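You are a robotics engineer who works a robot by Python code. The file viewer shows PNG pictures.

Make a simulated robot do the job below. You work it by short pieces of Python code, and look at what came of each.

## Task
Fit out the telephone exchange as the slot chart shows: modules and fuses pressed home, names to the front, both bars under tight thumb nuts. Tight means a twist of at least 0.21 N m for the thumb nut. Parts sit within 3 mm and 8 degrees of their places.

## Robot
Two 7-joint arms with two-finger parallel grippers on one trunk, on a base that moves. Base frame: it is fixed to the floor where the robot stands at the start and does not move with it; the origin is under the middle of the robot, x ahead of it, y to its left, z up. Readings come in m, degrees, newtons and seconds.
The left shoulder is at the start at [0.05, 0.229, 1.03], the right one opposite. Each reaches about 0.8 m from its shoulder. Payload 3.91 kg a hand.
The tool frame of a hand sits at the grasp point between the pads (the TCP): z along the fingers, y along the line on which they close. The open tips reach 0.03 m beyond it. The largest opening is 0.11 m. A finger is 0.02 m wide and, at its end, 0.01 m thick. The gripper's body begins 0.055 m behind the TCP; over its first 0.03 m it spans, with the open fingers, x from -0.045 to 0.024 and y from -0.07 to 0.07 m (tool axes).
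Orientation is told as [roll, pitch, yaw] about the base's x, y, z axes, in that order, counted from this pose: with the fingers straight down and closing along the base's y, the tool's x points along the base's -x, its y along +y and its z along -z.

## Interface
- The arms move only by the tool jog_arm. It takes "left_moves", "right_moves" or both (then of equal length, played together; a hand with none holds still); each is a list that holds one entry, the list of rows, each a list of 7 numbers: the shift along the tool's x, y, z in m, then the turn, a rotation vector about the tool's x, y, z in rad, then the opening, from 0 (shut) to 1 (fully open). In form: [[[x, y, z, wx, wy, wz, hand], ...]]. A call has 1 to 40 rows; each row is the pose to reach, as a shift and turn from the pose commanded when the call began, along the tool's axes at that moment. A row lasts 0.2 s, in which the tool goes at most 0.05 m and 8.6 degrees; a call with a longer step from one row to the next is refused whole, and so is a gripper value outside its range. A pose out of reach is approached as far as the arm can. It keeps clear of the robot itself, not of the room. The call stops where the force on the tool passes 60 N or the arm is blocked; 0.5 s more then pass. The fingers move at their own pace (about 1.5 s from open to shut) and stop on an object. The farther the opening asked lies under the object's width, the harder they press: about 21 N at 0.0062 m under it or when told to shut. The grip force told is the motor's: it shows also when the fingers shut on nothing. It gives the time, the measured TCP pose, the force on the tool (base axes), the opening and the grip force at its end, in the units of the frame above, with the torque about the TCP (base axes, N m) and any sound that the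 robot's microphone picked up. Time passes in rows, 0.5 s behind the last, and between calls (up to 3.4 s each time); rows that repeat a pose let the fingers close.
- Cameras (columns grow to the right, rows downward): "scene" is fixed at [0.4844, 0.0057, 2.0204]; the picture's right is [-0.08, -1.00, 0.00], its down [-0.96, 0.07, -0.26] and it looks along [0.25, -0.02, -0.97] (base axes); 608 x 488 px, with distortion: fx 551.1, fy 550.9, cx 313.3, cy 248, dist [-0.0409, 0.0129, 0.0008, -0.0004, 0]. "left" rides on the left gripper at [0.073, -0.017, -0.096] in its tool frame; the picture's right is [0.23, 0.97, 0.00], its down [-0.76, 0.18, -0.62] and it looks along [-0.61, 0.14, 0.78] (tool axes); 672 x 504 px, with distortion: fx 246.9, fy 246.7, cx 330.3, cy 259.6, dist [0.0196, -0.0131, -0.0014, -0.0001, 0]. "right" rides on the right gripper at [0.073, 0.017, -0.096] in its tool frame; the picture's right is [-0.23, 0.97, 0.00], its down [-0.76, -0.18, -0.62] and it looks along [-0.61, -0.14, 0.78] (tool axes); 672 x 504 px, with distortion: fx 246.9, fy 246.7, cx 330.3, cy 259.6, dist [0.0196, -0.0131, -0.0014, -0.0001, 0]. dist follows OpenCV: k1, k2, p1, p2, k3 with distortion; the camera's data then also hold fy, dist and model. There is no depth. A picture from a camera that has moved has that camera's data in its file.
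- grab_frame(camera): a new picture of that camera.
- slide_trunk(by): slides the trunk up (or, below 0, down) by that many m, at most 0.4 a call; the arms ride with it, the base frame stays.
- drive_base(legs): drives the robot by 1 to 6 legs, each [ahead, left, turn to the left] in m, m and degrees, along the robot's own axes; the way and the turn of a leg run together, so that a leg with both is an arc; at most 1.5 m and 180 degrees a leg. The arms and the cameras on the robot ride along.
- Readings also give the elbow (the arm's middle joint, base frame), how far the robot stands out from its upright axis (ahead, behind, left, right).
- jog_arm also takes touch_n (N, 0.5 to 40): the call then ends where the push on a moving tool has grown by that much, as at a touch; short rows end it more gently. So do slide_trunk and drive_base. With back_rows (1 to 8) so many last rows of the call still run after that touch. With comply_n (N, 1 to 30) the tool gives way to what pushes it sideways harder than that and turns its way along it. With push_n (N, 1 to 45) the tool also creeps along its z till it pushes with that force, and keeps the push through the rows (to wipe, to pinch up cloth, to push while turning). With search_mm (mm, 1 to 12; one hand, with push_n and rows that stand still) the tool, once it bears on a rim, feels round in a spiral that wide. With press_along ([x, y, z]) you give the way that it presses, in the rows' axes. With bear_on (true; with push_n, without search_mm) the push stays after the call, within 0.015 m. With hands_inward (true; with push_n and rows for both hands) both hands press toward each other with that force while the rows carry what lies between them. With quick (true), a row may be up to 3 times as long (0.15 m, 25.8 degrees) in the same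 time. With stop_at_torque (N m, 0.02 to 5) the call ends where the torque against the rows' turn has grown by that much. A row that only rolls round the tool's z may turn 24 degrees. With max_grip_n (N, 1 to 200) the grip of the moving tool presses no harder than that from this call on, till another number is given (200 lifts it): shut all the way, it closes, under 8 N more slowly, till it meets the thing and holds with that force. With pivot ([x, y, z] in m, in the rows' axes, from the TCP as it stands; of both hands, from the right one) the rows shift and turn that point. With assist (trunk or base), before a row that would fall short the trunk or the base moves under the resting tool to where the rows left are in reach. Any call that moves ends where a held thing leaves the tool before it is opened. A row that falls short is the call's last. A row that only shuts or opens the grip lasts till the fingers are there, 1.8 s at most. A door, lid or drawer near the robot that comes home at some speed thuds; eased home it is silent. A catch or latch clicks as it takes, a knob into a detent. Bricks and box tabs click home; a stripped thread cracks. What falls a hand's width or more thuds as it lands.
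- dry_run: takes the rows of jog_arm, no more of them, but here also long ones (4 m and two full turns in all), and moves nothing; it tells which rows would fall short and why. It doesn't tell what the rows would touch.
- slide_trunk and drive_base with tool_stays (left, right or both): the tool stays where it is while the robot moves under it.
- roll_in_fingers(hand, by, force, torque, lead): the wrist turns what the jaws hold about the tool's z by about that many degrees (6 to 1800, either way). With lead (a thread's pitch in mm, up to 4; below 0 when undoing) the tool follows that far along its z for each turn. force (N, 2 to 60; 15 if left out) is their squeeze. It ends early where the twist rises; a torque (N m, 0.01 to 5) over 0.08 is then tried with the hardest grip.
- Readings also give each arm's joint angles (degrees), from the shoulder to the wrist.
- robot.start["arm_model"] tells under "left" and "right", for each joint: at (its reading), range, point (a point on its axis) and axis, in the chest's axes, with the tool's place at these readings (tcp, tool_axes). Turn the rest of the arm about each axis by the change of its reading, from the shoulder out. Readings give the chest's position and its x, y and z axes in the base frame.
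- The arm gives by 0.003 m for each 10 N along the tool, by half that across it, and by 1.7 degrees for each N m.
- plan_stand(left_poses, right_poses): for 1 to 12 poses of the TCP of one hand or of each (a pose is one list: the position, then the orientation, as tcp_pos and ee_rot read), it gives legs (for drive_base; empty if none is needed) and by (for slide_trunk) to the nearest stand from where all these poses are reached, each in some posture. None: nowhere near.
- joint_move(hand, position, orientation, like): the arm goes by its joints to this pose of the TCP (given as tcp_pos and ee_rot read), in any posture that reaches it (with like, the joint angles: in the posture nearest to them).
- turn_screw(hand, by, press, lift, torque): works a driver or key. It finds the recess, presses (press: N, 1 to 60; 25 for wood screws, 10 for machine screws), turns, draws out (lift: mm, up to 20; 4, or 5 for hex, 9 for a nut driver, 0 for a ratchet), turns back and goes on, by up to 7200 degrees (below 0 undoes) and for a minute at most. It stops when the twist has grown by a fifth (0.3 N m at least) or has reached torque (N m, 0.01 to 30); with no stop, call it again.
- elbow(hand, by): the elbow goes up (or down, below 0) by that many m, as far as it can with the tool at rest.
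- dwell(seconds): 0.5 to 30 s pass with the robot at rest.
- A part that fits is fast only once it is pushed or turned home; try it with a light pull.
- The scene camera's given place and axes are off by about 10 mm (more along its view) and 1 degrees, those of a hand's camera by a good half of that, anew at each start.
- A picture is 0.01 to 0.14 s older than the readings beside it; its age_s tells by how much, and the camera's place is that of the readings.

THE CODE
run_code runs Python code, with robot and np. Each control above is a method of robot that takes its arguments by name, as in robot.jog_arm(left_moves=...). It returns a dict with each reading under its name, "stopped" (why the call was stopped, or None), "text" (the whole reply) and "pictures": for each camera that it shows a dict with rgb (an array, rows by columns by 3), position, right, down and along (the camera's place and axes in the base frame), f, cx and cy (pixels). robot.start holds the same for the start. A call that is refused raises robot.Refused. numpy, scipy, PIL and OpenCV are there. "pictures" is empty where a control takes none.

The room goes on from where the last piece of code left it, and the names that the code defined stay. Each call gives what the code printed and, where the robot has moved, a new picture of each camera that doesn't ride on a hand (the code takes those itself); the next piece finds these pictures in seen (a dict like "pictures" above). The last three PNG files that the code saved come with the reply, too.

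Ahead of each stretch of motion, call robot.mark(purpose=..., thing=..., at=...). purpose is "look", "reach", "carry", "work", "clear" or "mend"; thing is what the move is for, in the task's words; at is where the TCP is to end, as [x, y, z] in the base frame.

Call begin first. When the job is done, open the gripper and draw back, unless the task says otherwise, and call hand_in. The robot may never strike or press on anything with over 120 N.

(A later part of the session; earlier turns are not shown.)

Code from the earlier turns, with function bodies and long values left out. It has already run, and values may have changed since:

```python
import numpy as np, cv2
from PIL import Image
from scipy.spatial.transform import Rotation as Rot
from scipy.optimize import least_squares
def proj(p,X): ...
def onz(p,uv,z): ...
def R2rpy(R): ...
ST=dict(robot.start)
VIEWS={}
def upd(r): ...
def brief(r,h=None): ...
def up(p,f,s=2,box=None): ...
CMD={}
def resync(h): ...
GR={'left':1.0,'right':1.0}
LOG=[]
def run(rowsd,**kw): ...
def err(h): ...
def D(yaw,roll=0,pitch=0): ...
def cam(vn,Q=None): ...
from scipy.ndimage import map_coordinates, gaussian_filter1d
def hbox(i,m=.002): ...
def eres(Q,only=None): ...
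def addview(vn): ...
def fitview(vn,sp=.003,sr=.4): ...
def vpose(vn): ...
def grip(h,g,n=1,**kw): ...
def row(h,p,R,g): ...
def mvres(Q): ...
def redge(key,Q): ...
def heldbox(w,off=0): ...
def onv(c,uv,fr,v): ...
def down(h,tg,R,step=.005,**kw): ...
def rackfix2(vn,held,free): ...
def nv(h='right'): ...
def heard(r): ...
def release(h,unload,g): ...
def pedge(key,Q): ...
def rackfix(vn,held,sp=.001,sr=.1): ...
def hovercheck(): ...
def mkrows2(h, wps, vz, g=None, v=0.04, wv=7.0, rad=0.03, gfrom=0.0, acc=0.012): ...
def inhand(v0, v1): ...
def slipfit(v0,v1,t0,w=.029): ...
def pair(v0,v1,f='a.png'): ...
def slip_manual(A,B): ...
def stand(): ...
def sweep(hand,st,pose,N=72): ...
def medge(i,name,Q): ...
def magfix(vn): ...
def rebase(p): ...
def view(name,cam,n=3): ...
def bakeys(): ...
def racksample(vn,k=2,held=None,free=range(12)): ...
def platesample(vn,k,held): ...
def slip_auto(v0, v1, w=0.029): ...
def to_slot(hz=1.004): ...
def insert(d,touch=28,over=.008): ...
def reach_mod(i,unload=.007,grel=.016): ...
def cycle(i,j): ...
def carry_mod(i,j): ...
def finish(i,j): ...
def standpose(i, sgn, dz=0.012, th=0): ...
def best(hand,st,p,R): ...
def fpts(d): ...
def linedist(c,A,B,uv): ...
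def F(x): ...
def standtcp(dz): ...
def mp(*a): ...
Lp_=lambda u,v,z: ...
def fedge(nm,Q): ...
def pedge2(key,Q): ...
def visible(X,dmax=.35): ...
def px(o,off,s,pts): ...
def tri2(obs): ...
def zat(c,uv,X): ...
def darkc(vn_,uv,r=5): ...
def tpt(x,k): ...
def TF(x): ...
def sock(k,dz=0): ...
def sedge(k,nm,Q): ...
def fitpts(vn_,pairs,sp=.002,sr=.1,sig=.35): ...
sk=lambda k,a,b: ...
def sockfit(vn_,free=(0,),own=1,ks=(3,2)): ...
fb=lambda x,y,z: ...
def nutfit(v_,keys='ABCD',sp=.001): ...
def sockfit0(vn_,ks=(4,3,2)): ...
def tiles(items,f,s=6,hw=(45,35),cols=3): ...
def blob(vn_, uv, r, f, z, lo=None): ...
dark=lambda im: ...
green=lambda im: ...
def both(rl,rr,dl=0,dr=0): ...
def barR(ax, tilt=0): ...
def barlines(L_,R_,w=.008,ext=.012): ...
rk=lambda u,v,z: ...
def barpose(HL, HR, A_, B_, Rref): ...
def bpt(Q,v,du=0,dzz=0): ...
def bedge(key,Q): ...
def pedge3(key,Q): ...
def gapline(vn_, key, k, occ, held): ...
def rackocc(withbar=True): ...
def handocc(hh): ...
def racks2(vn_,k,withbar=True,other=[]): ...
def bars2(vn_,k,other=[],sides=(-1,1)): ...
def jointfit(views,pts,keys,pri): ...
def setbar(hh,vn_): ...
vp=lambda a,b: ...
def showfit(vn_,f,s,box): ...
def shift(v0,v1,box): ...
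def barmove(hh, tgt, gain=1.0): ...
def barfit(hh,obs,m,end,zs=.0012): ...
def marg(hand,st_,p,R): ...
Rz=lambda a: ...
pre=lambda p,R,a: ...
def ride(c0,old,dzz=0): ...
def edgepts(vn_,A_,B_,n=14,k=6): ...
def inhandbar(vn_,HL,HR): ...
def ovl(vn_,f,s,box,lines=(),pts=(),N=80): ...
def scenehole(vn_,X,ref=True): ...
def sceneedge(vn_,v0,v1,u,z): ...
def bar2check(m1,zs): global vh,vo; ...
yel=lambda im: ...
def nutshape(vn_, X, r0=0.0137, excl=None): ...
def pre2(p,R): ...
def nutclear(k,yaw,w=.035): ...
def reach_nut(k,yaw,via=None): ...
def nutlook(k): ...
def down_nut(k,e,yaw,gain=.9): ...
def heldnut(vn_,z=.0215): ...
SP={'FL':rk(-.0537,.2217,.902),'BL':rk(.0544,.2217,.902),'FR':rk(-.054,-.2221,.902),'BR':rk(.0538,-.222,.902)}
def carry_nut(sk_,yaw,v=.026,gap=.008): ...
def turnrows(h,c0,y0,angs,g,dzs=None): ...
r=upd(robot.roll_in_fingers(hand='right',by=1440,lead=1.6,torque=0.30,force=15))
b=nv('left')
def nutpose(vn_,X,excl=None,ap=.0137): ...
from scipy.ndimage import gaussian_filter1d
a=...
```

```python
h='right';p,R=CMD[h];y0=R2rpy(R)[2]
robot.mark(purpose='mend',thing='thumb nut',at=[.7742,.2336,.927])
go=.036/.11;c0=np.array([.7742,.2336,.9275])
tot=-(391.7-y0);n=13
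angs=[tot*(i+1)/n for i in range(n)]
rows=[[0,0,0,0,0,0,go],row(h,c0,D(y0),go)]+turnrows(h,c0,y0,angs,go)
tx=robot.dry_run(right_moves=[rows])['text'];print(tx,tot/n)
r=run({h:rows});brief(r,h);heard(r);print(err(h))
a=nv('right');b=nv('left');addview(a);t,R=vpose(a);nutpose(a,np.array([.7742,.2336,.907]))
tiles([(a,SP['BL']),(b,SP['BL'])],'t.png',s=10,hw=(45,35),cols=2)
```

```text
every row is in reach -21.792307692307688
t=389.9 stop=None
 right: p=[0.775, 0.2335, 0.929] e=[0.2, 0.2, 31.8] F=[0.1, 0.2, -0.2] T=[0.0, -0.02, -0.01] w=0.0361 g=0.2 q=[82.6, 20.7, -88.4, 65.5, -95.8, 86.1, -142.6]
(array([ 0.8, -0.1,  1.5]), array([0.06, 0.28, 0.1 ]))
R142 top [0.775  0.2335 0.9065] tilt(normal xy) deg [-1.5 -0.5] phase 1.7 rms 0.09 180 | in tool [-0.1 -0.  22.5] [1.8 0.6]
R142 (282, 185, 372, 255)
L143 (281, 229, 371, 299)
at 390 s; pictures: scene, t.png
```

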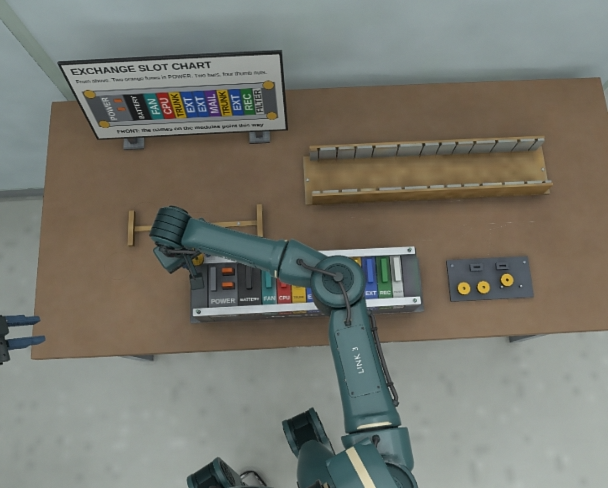

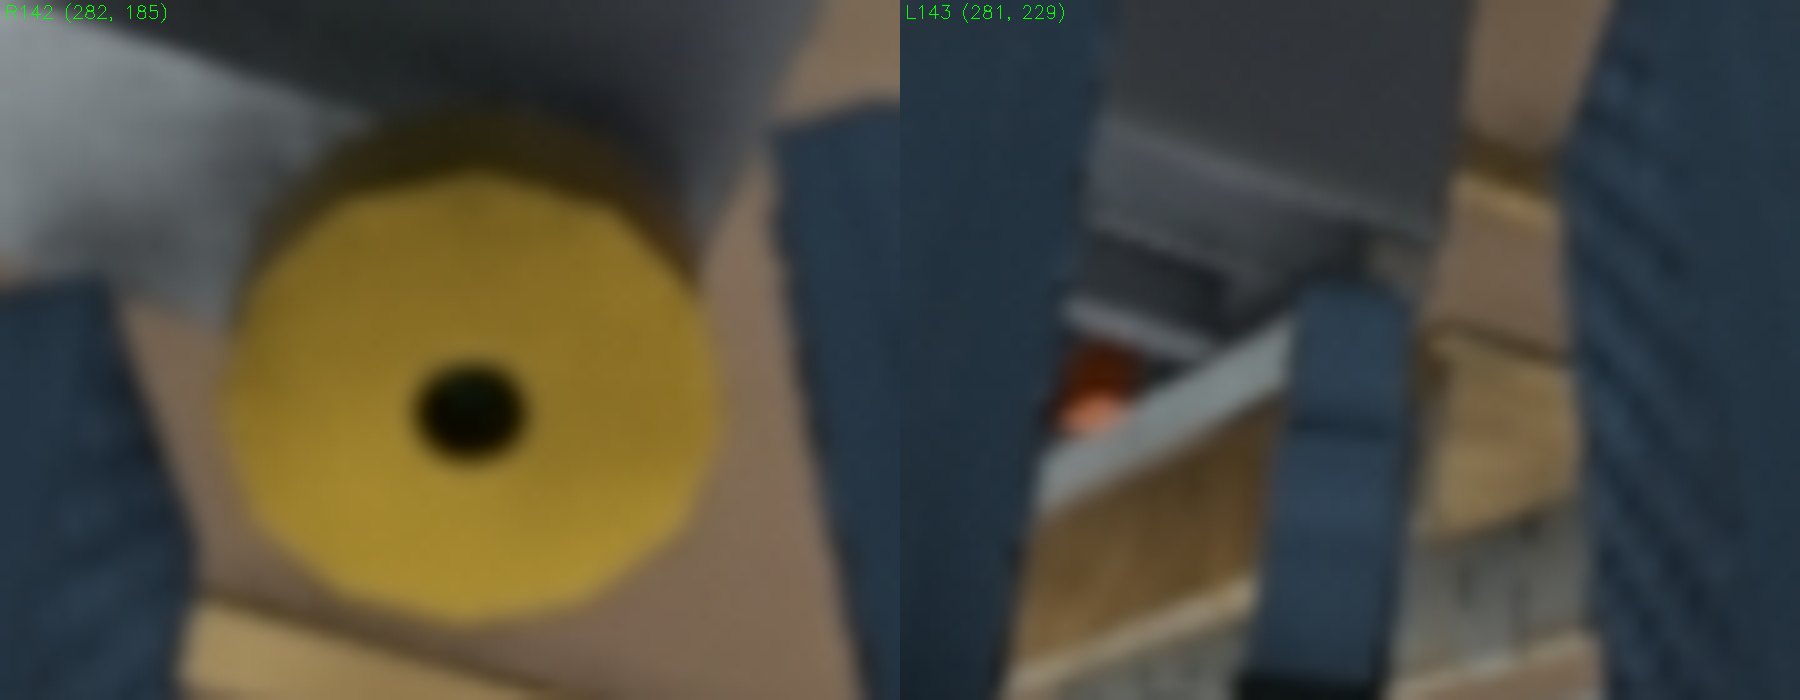

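```python
h='right'
robot.mark(purpose='work',thing='thumb nut',at=[.7746,.2335,.925])
r=run({h:[[0,0,0,0,0,0,0.]]});brief(r,h);heard(r)
a=nv('right');addview(a);t,R=vpose(a);nutpose(a,np.array([.775,.2335,.9065]))
p,R=CMD[h];y0=R2rpy(R)[2]
angs=[5,15]+list(range(35,296,20))+[300]
rows=turnrows(h,p,y0,angs,0.)
r=run({h:rows},push_n=5,stop_at_torque=.15);brief(r,h);heard(r)
a=nv('right');b=nv('left');addview(a);t,R=vpose(a);nutpose(a,t+R@[0,0,.0225])
tiles([(a,SP['BL']),(b,SP['BL'])],'t.png',s=10,hw=(45,35),cols=2)
```

```text
t=390.4 stop=None
 right: p=[0.7748, 0.2339, 0.9291] e=[0.3, 0.2, 31.9] F=[0.8, -0.1, -0.5] T=[-0.01, 0.01, 0.0] w=0.0262 g=21.2 q=[82.6, 20.7, -88.4, 65.5, -95.8, 86.1, -142.6]
   left_mean force [0.27, 0.25, 0.12]
   right_mean force [-0.17, 0.49, 0.01]
R144 top [0.7761 0.2338 0.9043] tilt(normal xy) deg [-3.4 -2.8] phase 1.4 rms 0.26 180 | in tool [-1.2 -0.9 24.8] [ 4.6 -0.3]
t=394.2 stop=None
 right: p=[0.7749, 0.2341, 0.9266] e=[0.0, -0.3, 91.8] F=[-1.2, 1.4, 4.7] T=[-0.03, 0.09, 0.0] w=0.0254 g=21.1 q=[75.8, 20.0, -76.2, 65.8, -105.6, 92.2, 156.4]
R145 top [0.7757 0.2356 0.9027] tilt(normal xy) deg [ 1.4 -4.2] phase 10.9 rms 0.61 168 | in tool [-1.4 -0.8 23.9] [ 3.9 -1.3]
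R145 (283, 186, 373, 256)
L146 (281, 229, 371, 299)
at 394 s; pictures: scene, t.png
```

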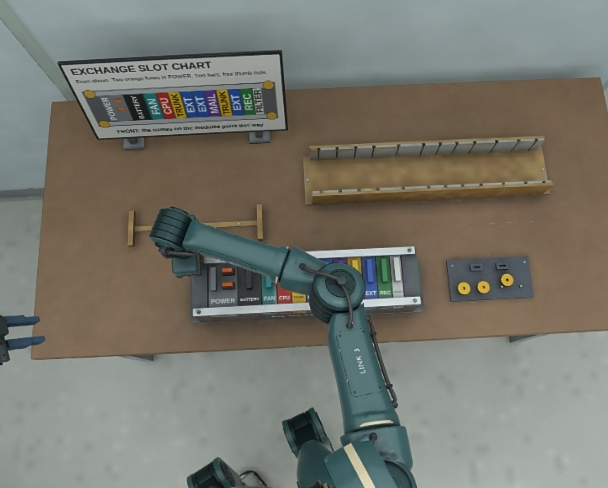

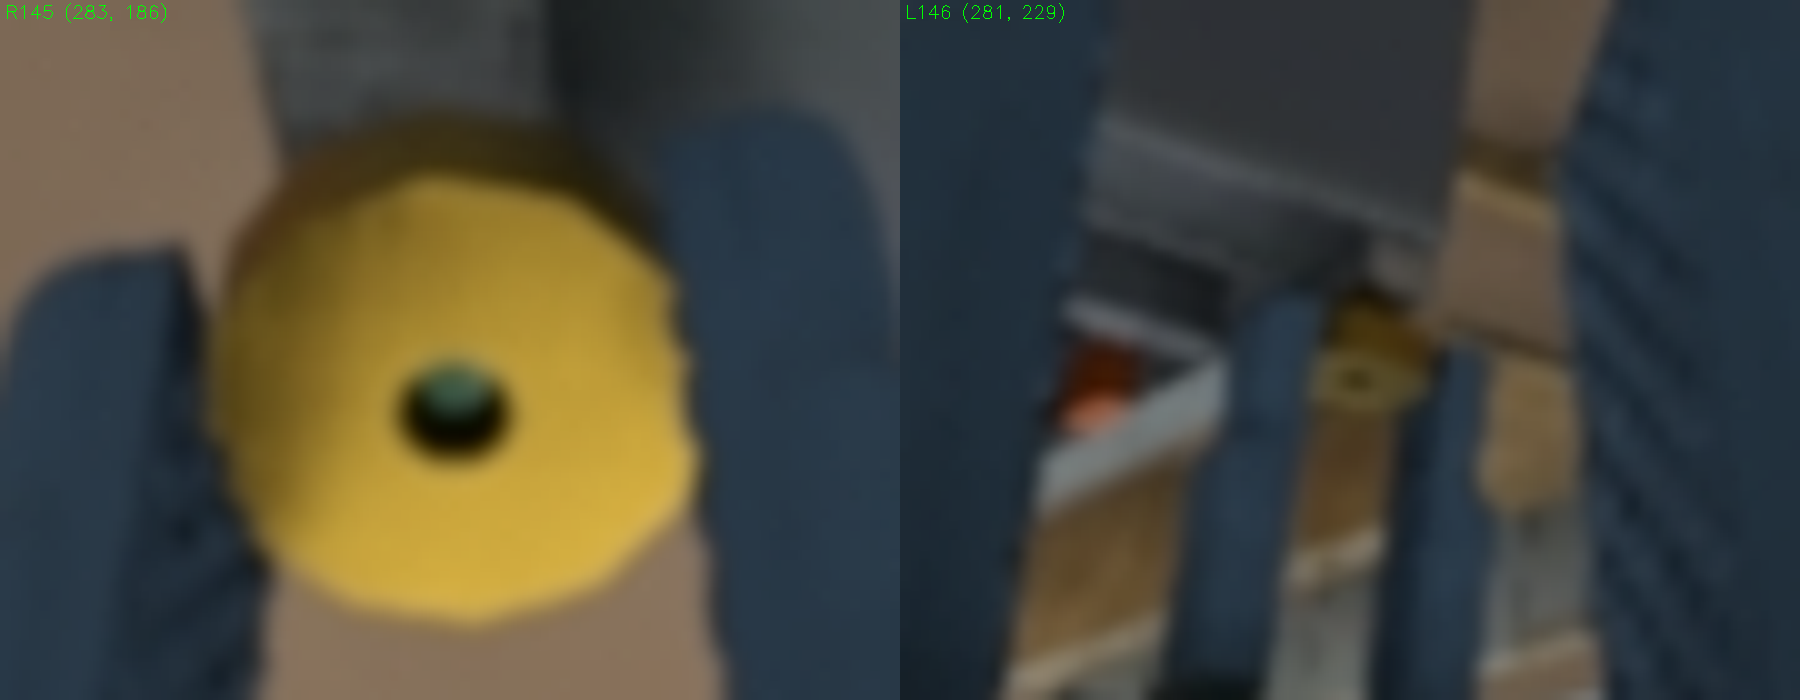

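```python
def windback(c0,yaw1,go=.036/.11,h='right',step=23.):
    p,R=CMD[h];y0=R2rpy(R)[2];q7=ST[h+'_joint angles'][6]
    # the largest turn back that ends at a yaw equal to yaw1 (mod 30) with joint 7 inside its range
    d=(yaw1-y0)%30;d+=30*np.floor((q7+160-d)/30);n=int(np.ceil(d/step))
    rows=[[0,0,0,0,0,0,go]]+[row(h,c0,D(y0),go)]+turnrows(h,c0,y0,[-d*(i+1)/n for i in range(n)],go)
    tx=robot.dry_run(right_moves=[rows])['text'];assert tx.startswith('every row'),tx
    r=run({h:rows});brief(r,h);heard(r);print(err(h))
    a=nv('right');addview(a);t,R=vpose(a);return a,nutpose(a,t+R@[0,0,.0225])
a,o=windback(np.array([.7742,.2336,.9245]),11.)
b=nv('left')
tiles([(a,SP['BL']),(b,SP['BL'])],'t.png',s=10,hw=(45,35),cols=2)
```

```text
t=398.4 stop=None
 right: p=[0.7745, 0.2323, 0.9209] e=[-0.2, -0.1, 41.0] F=[0.8, -0.4, -0.3] T=[0.02, 0.01, 0.01] w=0.0359 g=0.0 q=[82.5, 20.7, -89.5, 65.7, -95.7, 85.2, -151.5]
   heard snap
(array([ 0.3, -1.3, -3.6]), array([-0.09, -0.21, -0.  ]))
R147 top [0.7755 0.2332 0.9043] tilt(normal xy) deg [-1.4 -0. ] phase 8.6 rms 0.11 180 | in tool [-1.4  0.1 16.6] [0.9 0.7]
R147 (284, 194, 374, 264)
L148 (281, 229, 371, 299)
at 398 s; pictures: scene, t.png
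```

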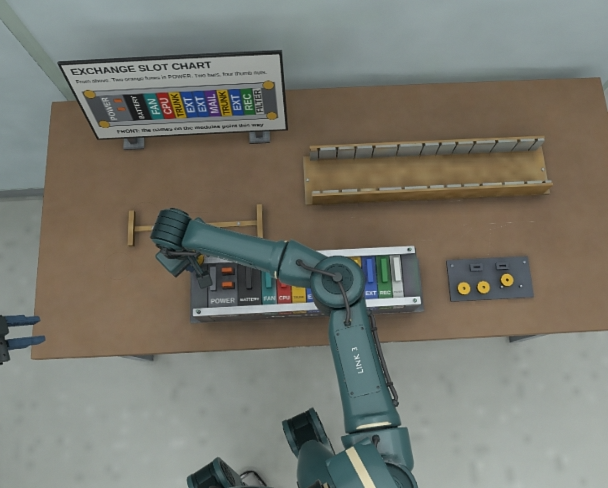

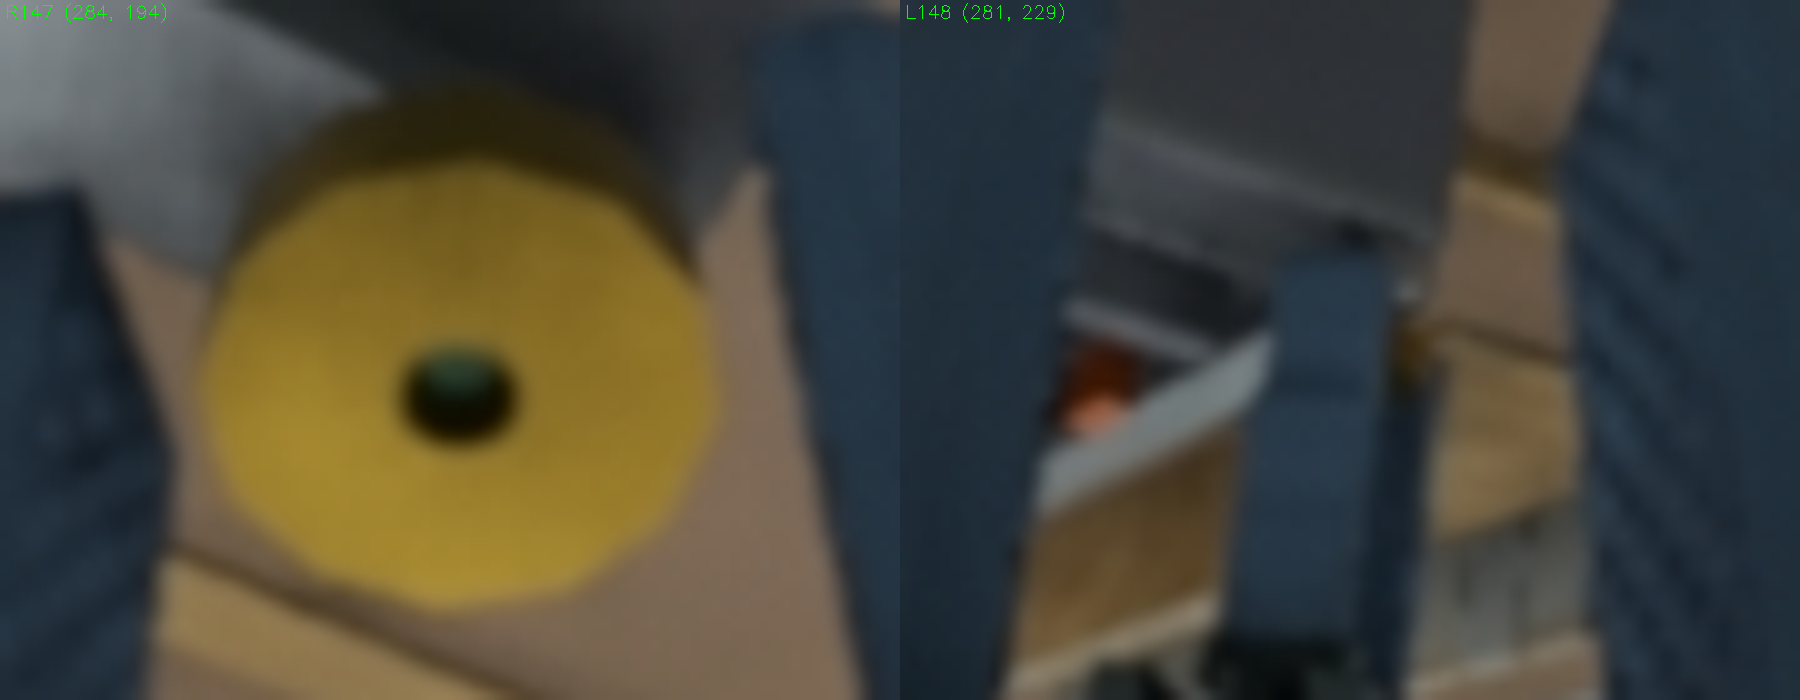

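```python
names=['L129','L131','L137','L139','L143','L146','L148']
box=(270,190,370,300);ims=[]
for n_ in names:
    im=Image.fromarray(VIEWS[n_]['rgb']).crop(box);im=np.array(im.resize((im.width*4,im.height*4),Image.BICUBIC));im=np.clip(im.astype(float)*1.6,0,255).astype(np.uint8);cv2.putText(im,n_,(5,18),0,.6,(0,255,0),1);ims.append(im)
ims.append(np.zeros_like(ims[0]))
Image.fromarray(np.vstack([np.hstack(ims[:4]),np.hstack(ims[4:])])).save('a.png')
up(VIEWS['R147'],'r.png',2);up(VIEWS['L148'],'l.png',2)
print(r['text'][-400:])
```

```text
, -76.2, 65.8, -105.6, 92.2, 156.4]
right_elbow: [0.6442, -0.0391, 1.1079]
right joints allow a turn about the tool's z of: [20.0, -330.0]
trunk travel left (down, up): [-0.398, 0.105]
robot x, y, heading: [0.2054, 0.1088, 24.5]
stands out: [0.63, 0.295, 0.484, 0.387]
chest position: [0.2043, 0.1106, 1.1783]
chest axes: [[0.9113, 0.4118, 0.0005], [-0.4118, 0.9113, -0.0004], [-0.0006, 0.0002, 1.0]]
at 398 s; pictures: a.png, r.png, l.png
```

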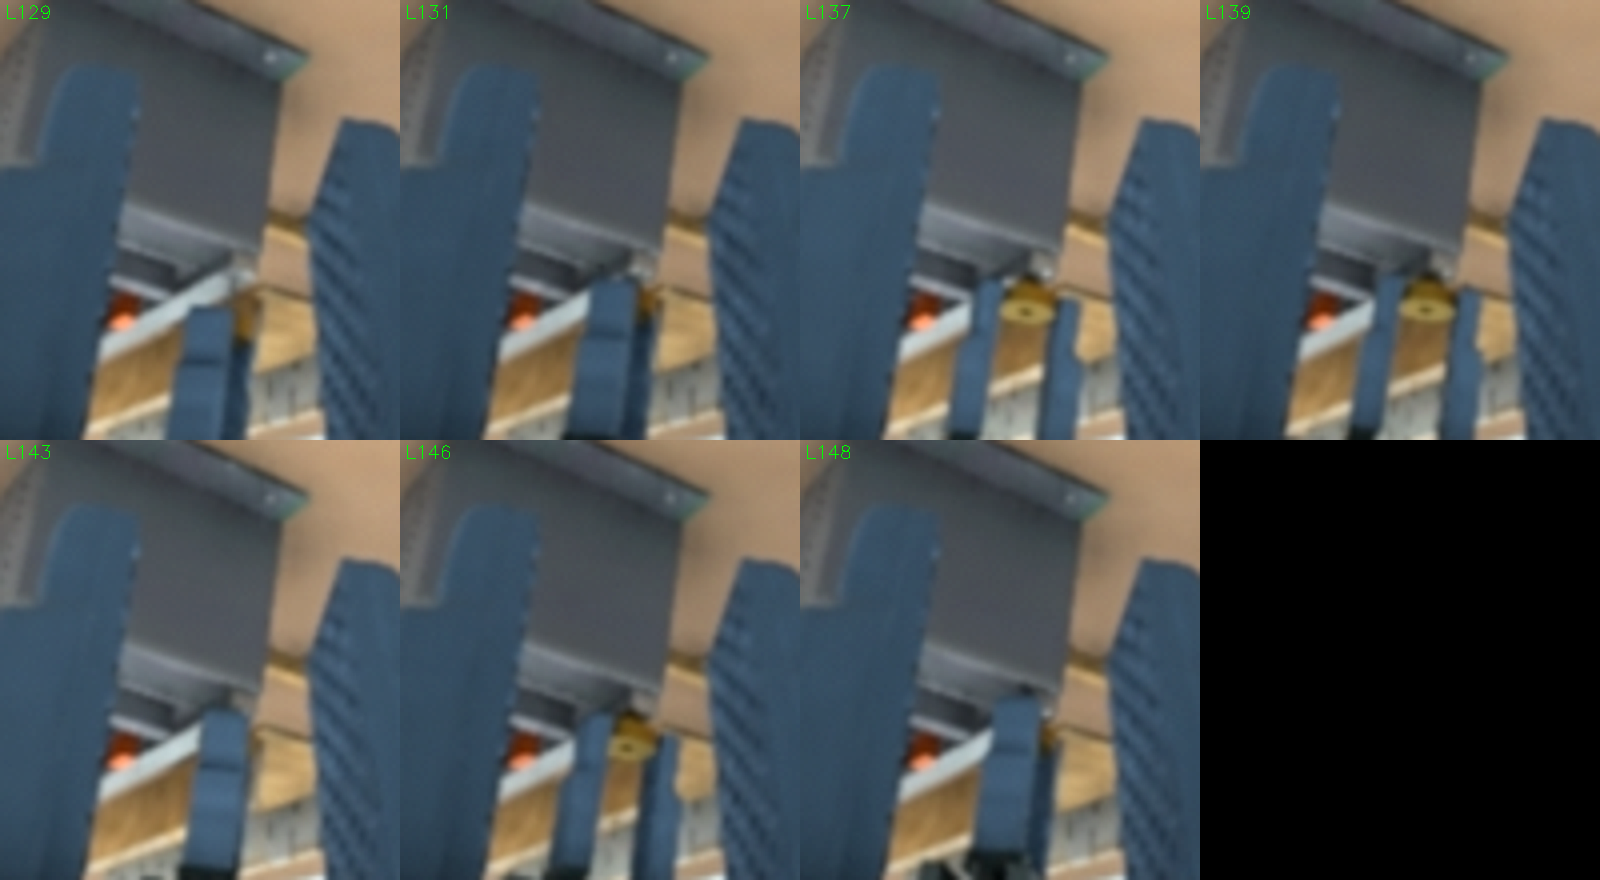

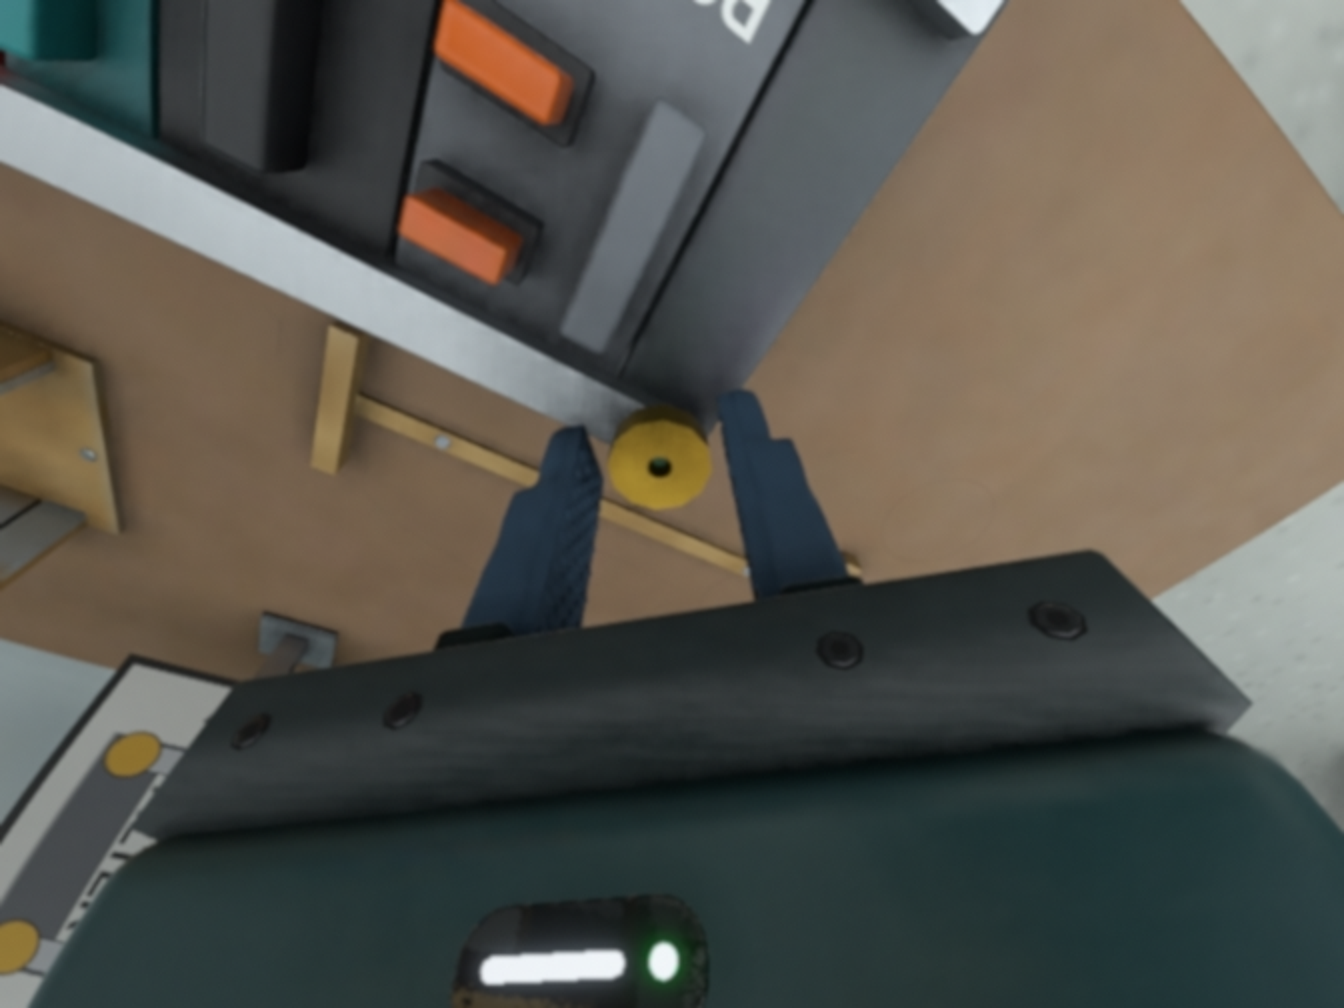

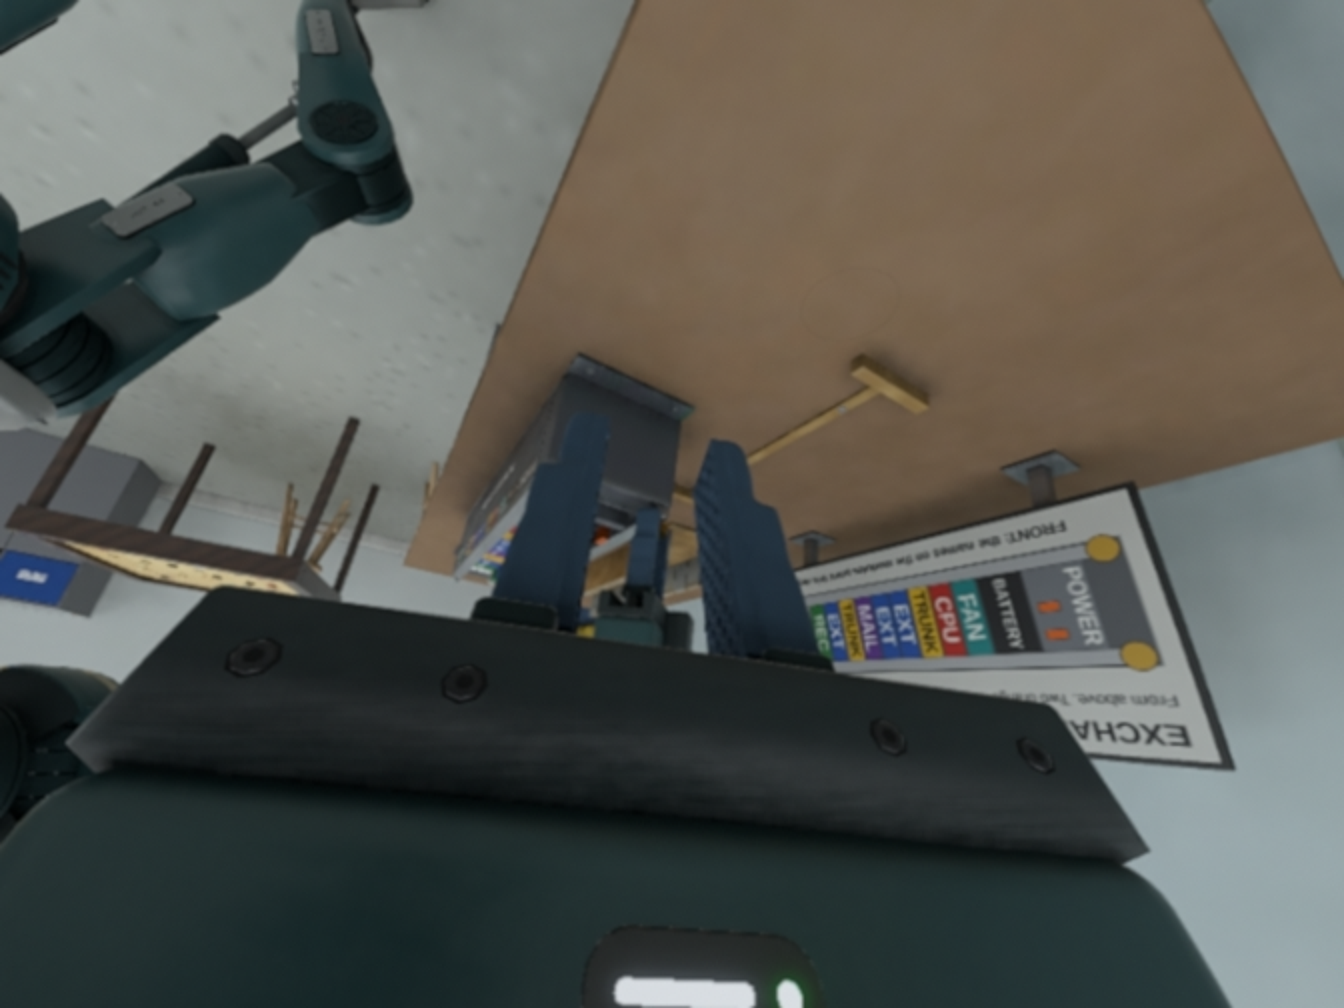

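```python
def shift(a,b,box,ax=None):
    A=VIEWS[a]['rgb'].astype(float).mean(2);B=VIEWS[b]['rgb'].astype(float).mean(2)
    yy,xx=np.mgrid[box[1]:box[3],box[0]:box[2]];ra=A[yy,xx].ravel()
    def F(x):
        s=map_coordinates(B,[yy.ravel()+x[1],xx.ravel()+(x[0] if ax is None else 0)],order=3);M=np.c_[s,np.ones_like(s)];return np.r_[ra-M@np.linalg.lstsq(M,ra,rcond=None)[0],x[0]*.01]
    so=least_squares(F,[0.01,0.01],diff_step=None,x_scale=.1);return np.round(so.x,2)
for n_ in names[1:]+['L135']:
    print(n_,'foot',shift('L129',n_,(322,194,350,214)),'fuse',shift('L129',n_,(298,263,306,272)),'bar',shift('L129',n_,(300,272,311,280),1),'bar2',shift('L129',n_,(306,263,313,274),1),'handle',shift('L129',n_,(301,252,312,263),1))
print([ (l[0],np.round(l[2][0],4),np.round(l[3][0],4),l[4]) for l in LOG[-8:]])
```

```text
L131 foot [0.23 0.14] fuse [0.2  0.03] bar [ 0.   -0.15] bar2 [ 0.   -0.01] handle [0.   0.08]
L137 foot [0.14 0.03] fuse [0.13 0.  ] bar [ 0.   -0.12] bar2 [ 0.   -0.09] handle [0.   0.04]
L139 foot [0.09 0.06] fuse [-0.02 -0.05] bar [ 0.   -0.21] bar2 [ 0.   -0.01] handle [0.   0.12]
L143 foot [0.09 0.03] fuse [-0.08 -0.08] bar [ 0.   -0.14] bar2 [ 0.   -0.04] handle [ 0.   -0.01]
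L146 foot [0.24 0.07] fuse [ 0.12 -0.1 ] bar [ 0.   -0.16] bar2 [ 0.   -0.04] handle [ 0.   -0.08]
L148 foot [0.07 0.05] fuse [0.23 0.05] bar [ 0.   -0.08] bar2 [0.   0.05] handle [0.   0.07]
L135 foot [-0.02 -0.17] fuse [ 0.29 -0.13] bar [ 0.   -0.06] bar2 [ 0.   -0.08] handle [ 0.   -0.15]
[(344.7, array([0.7743, 0.233 , 0.93  ]), array([0.7725, 0.2332, 0.9315]), [-1.6, 0.0, -0.3]), (346.0, array([0.7725, 0.2331, 0.9315]), array([0.7725, 0.2331, 0.9315]), [0.0, 2.1, -0.3]), (351.9, array([0.7744, 0.2335, 0.9305]), array([0.7744, 0.2335, 0.9305]), [-2.5, -0.9, 1.4]), (355.7, array([0.7746, 0.2331, 0.9288]), array([0.7746, 0.2331, 0.9288]), [1.3, -1.5, 2.1]), (389.9, array([0.7742, 0.2336, 0.9275]), array([0.775 , 0.2335, 0.929 ]), [0.1, 0.2, -0.2]), (390.4, array([0.7742, 0.2336, 0.9275]), array([0.7748, 0.2339, 0.9291]), [0.8, -0.1, -0.5]), (394.2, array([0.7749, 0.2341, 0.9266]), array([0.7749, 0.2341, 0.9266]), [-1.2, 1.4, 4.7]), (398.4, array([0.7742, 0.2336, 0.9245]), array([0.7745, 0.2323, 0.9209]), [0.8, -0.4, -0.3])]
at 398 s; pictures: none, as the robot has not moved
```

```python
h='right';p,R=CMD[h];CMD[h]=(np.array([p[0],p[1],.9194]),R)
robot.mark(purpose='work',thing='thumb nut',at=[.7748,.2336,.923])
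c0=np.array([.7747,.2340,.9245]);y0=38.6
r=run({h:[row(h,c0,D(y0),.036/.11),row(h,c0,D(y0),0.)]});brief(r,h);heard(r);print(err(h))
a=nv('right');addview(a);t,R=vpose(a);nutpose(a,t+R@[0,0,.02])
def stroke(total=305,step=15.,tq=.1,pitch=.002,h='right',c0=None):
    p,R=CMD[h];y0=R2rpy(R)[2];n=int(np.ceil((total-step/2)/step));angs=list(np.linspace(step/2,total,n+1))
    rows=turnrows(h,p if c0 is None else c0,y0,angs,0.,[a_/360*pitch for a_ in angs])
    r=run({h:rows},stop_at_torque=tq);brief(r,h);heard(r);print(err(h));return r
r=stroke()
a=nv('right');b=nv('left');addview(a);t,R=vpose(a);nutpose(a,t+R@[0,0,.02])
tiles([(a,SP['BL']),(b,SP['BL'])],'t.png',s=10,hw=(45,35),cols=2)
```

```text
t=399.1 stop=None
 right: p=[0.7737, 0.2335, 0.9259] e=[-0.1, 0.0, 38.5] F=[-0.5, 1.7, -0.3] T=[-0.02, 0.01, 0.04] w=0.0263 g=20.3 q=[82.9, 20.7, -89.2, 65.9, -95.5, 85.7, -148.8]
(array([-1. , -0.5,  1.4]), array([-0.08, -0.06, -0.1 ]))
R149 top [0.7756 0.2339 0.9022] tilt(normal xy) deg [-2.5 -2.5] phase 9.7 rms 0.26 180 | in tool [-1.8 -0.9 23.7] [ 3.5 -0.5]
t=403.7 stop=None
 right: p=[0.7745, 0.2338, 0.9265] e=[0.1, 0.2, 93.2] F=[-2.8, 1.2, 3.0] T=[0.15, 0.18, 0.02] w=0.0253 g=20.9 q=[76.4, 19.7, -77.5, 65.3, -104.8, 91.9, 155.1]
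(array([-0.2 , -0.2 ,  3.69]), array([-0.21,  0.09, -0.4 ]))
R150 top [0.7753 0.2351 0.9022] tilt(normal xy) deg [ 1.4 -4.9] phase 26.6 rms 0.57 169 | in tool [-1.3 -0.9 24.3] [ 5.2 -1.1]
R150 (283, 187, 373, 257)
L151 (281, 229, 371, 299)
at 404 s; pictures: scene, t.png
```

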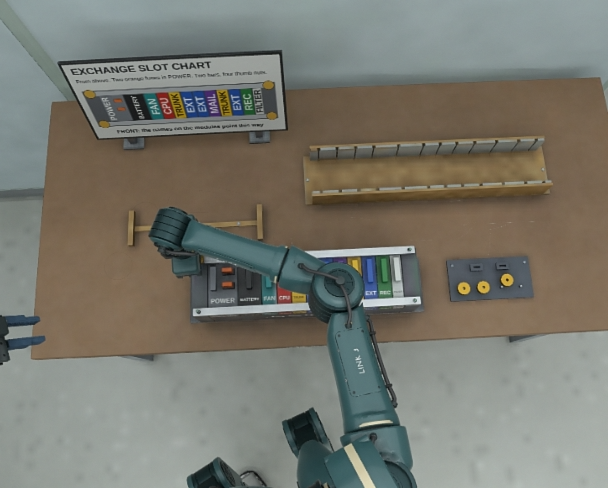

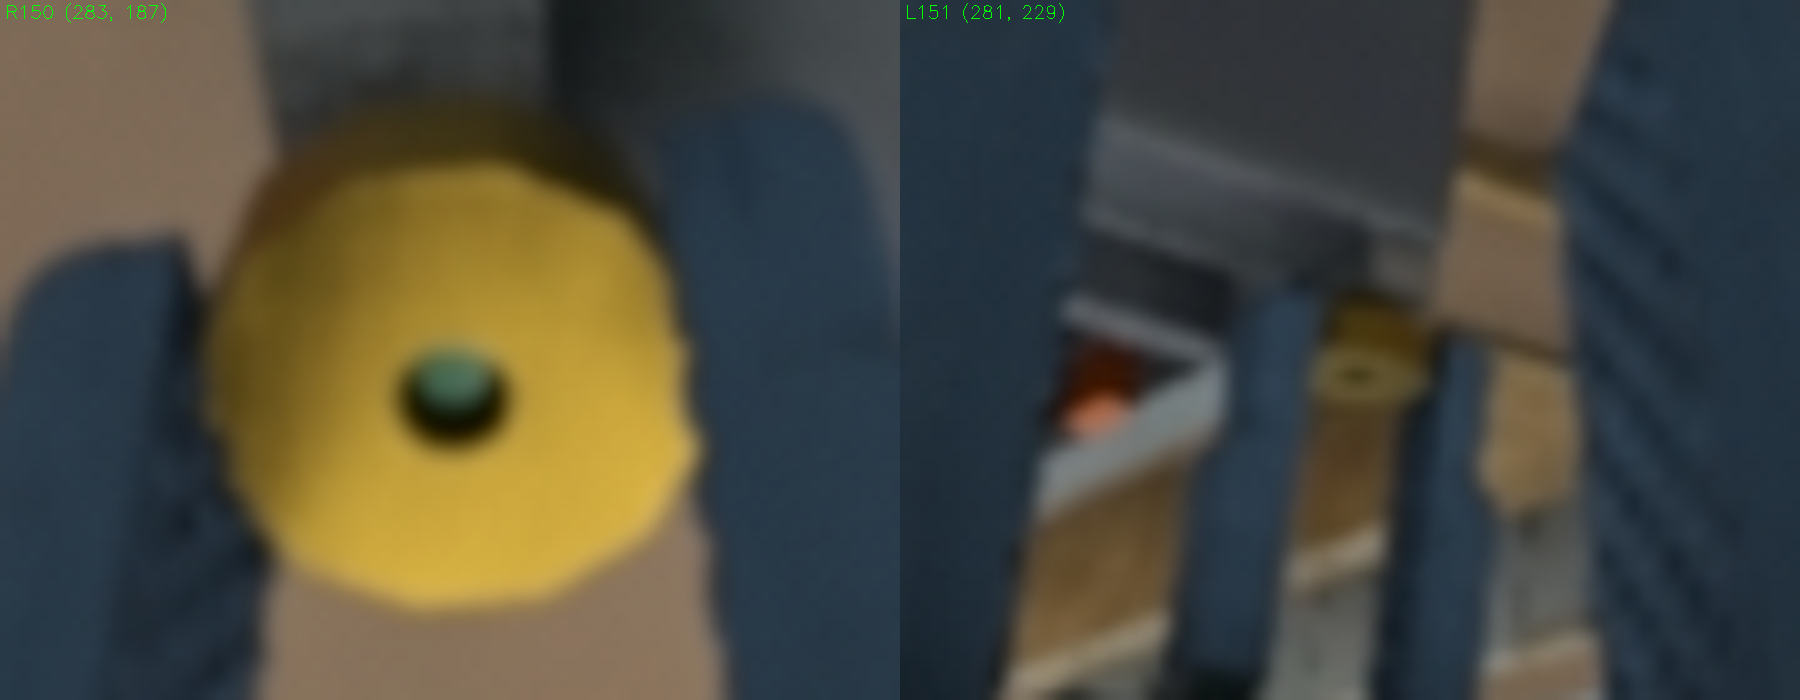

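```python
def green(vn_,P0):
    c=cam(vn_);im=c['rgb'].astype(float);o=blob(vn_,proj(c,P0)[0],.008,lambda im:-yel(im),P0[2]);u=o[2]
    yy,xx=np.mgrid[int(u[1])-9:int(u[1])+10,int(u[0])-9:int(u[0])+10];g=im[yy,xx];w=np.clip(g[...,1]-g[...,0]-4,0,None)
    if w.sum()<1: return None
    w=w*(w>.35*w.max());q=np.array([(w*xx).sum(),(w*yy).sum()])/w.sum();X=onz(c,q,P0[2]);C=np.array(c['position']);d=P0-C;dl=d[:2]/np.linalg.norm(d[:2])
    off=(X-o[0])[:2]@dl;return round(-off/np.linalg.norm(d[:2])*abs(d[2])*1e3,2),round(w.max(),0)
for v_,z in (('R138',.9065),('R142',.9065),('R145',.9045),('R147',.9043),('R149',.9043),('R150',.9035)): print(v_,green(v_,np.array([.775,.2338,z])))
a,o=windback(np.array([.7747,.2338,.9235]),26.6);print(green(a,o[0]))
tiles([('R147',o[0]),(a,o[0])],'t.png',s=10,hw=(45,35),cols=2)
```

```text
R138 (np.float64(1.8), np.float64(7.0))
R142 (np.float64(1.79), np.float64(2.0))
R145 (np.float64(1.75), np.float64(22.0))
R147 (np.float64(1.63), np.float64(14.0))
R149 (np.float64(1.77), np.float64(18.0))
R150 (np.float64(1.33), np.float64(29.0))
t=407.4 stop=None
 right: p=[0.776, 0.2332, 0.927] e=[-0.2, -0.2, 26.7] F=[-0.7, 0.0, 0.8] T=[0.0, 0.02, 0.01] w=0.0364 g=0.1 q=[82.8, 20.7, -89.1, 65.6, -95.7, 85.7, -137.2]
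(array([ 1.3, -0.6,  3.5]), array([-0.09, -0.27,  0.1 ]))
R152 top [0.7758 0.2338 0.904 ] tilt(normal xy) deg [-2.1 -0.6] phase 26.4 rms 0.12 180 | in tool [ 0.   0.7 23. ] [1.9 0.2]
(np.float64(1.37), np.float64(25.0))
R147 (285, 198, 375, 268)
R152 (284, 189, 374, 259)
at 407 s; pictures: scene, t.png
```

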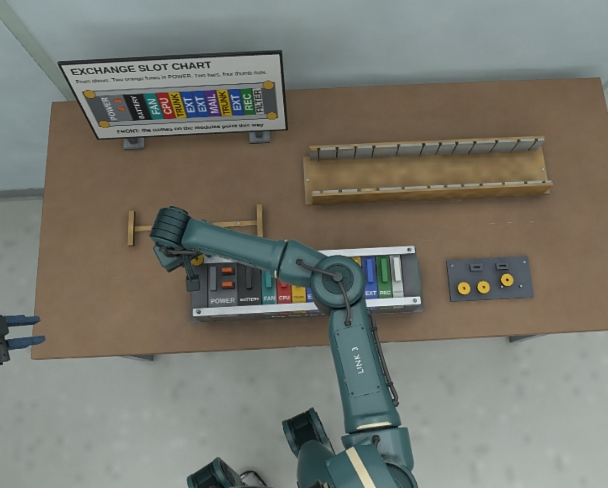

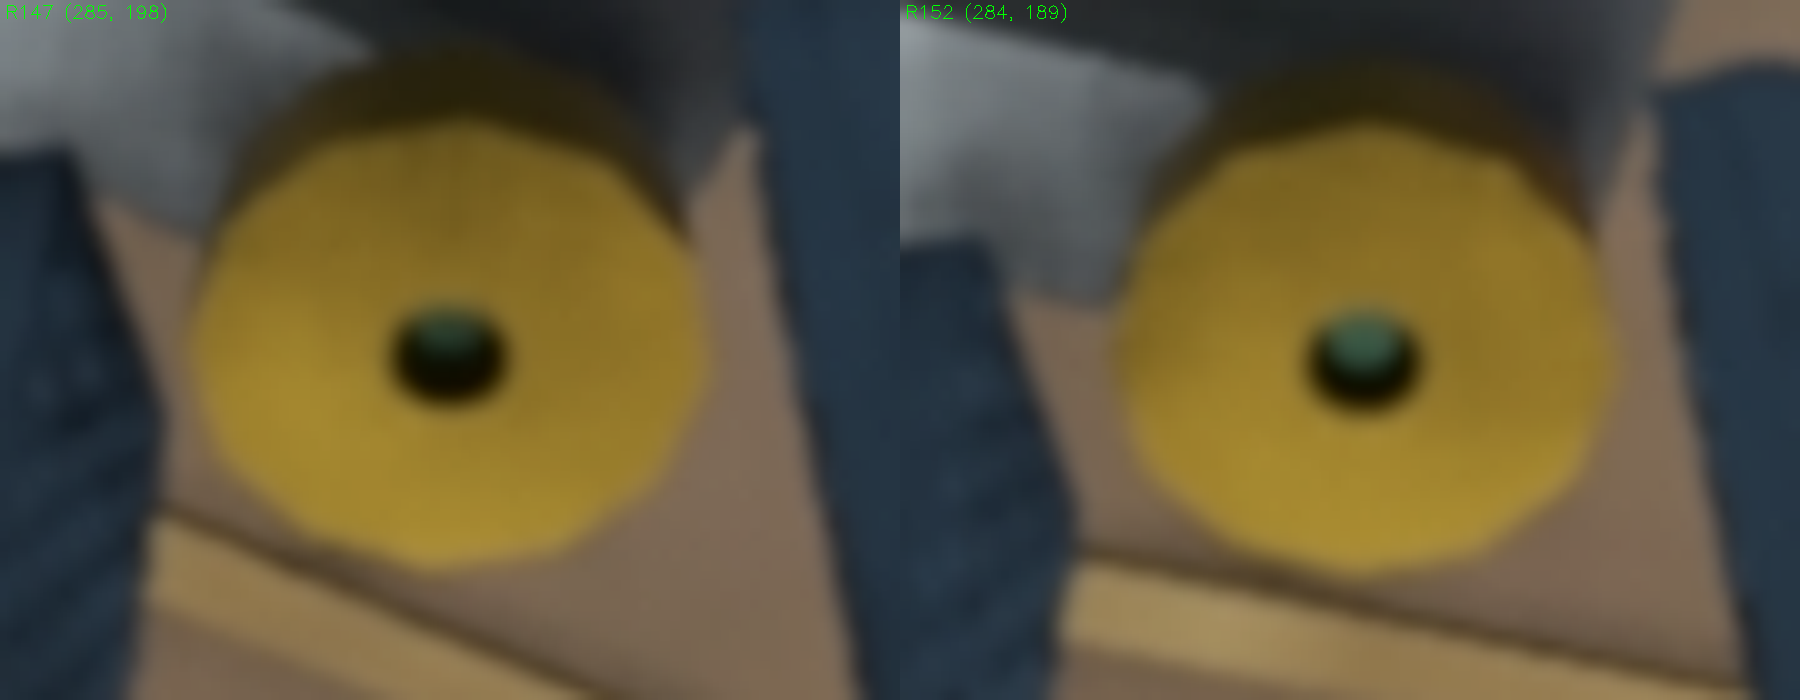

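```python
h='right';p,R=CMD[h];c0=p+[-.0003,.0004,-.0022]
r=run({h:[row(h,c0,D(26.4),.036/.11),row(h,c0,D(26.4),0.)]});brief(r,h);heard(r);print(err(h))
r=stroke(total=300,pitch=.0012)
a=nv('right');b=nv('left');addview(a);t,R=vpose(a);o=nutpose(a,t+R@[0,0,.021]);print(green(a,o[0]))
tiles([(a,SP['BL']),(b,SP['BL'])],'t.png',s=10,hw=(45,35),cols=2)
```

```text
t=408.0 stop=None
 right: p=[0.7736, 0.2347, 0.9238] e=[-0.1, -0.2, 26.7] F=[-1.4, 2.0, 0.1] T=[-0.09, -0.02, -0.02] w=0.0271 g=20.7 q=[82.5, 20.6, -89.1, 65.4, -95.8, 85.4, -137.2]
(array([-0.8,  0.5,  2.5]), array([-0.  , -0.22,  0.3 ]))
t=411.9 stop=stopped in row 16 (right hand): the torque grew by the amount asked; the commanded pose is now the measured one
 right: p=[0.7738, 0.2345, 0.9238] e=[0.2, 0.0, -168.8] F=[0.7, 0.6, -0.1] T=[0.04, -0.01, -0.11] w=0.0256 g=21.0 q=[79.0, 20.1, -82.6, 65.0, -100.9, 89.0, 57.4]
(array([0., 0., 0.]), array([0., 0., 0.]))
R153 top [0.7711 0.2353 0.9016] tilt(normal xy) deg [15.6 14. ] phase 17.3 rms 0.45 156 | in tool [-2.4 -1.4 22.2] [ 18.1 -10.5]
(np.float64(1.35), np.float64(32.0))
R153 (286, 190, 376, 260)
L154 (281, 229, 371, 299)
at 412 s; pictures: scene, t.png
```

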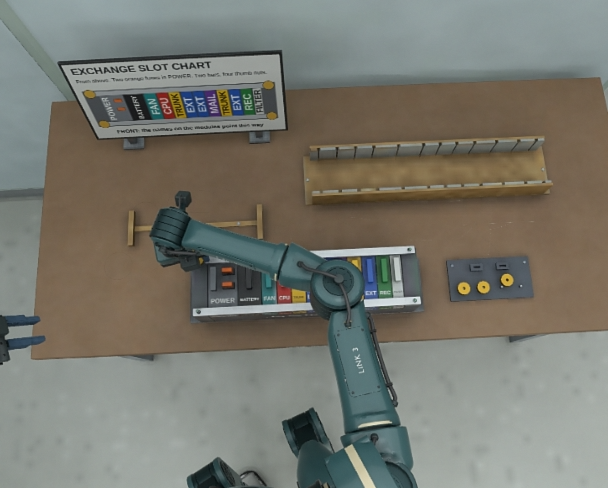

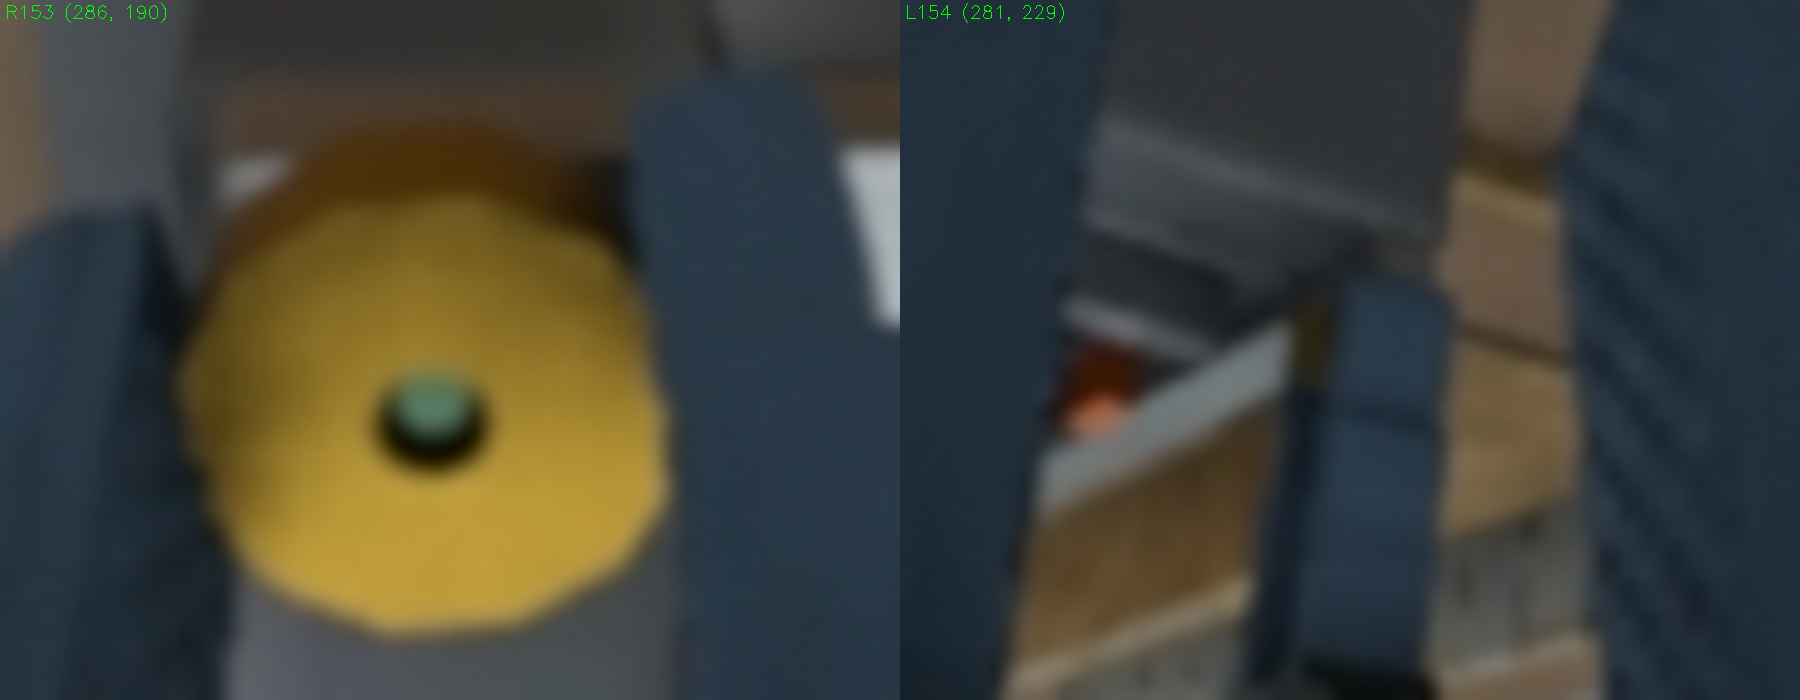

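```python
h='right'
def slowturn(total,step,tq,h='right'):
    n=int(round(total/step));rows=[[0,0,0,0,0,float(np.radians(step*(i+1))),0.] for i in range(n)]
    r=run({h:rows},stop_at_torque=tq);brief(r,h);heard(r);return r
r=slowturn(40,4,.38)
a=nv('right');addview(a);t,R=vpose(a);print(nutshape(a,np.array([.7745,.234,.9035]),excl=lambda a_:abs(np.sin(a_-np.radians(R2rpy(R)[2])))>.62))
tiles([('R153',SP['BL']),(a,SP['BL'])],'t.png',s=10,hw=(45,35),cols=2)
```

```text
t=414.3 stop=None
 right: p=[0.7752, 0.2331, 0.9233] e=[0.3, 0.3, 151.6] F=[0.7, -2.0, 0.9] T=[-0.03, -0.02, 0.21] w=0.0256 g=21.1 q=[78.0, 20.1, -80.8, 65.2, -102.5, 90.1, 96.9]
(array([0.7735, 0.2347, 0.9035]), np.float64(28.17), np.float64(26.3), np.float64(0.14), 52)
R153 (286, 190, 376, 260)
R155 (284, 192, 374, 262)
at 414 s; pictures: scene, t.png
```

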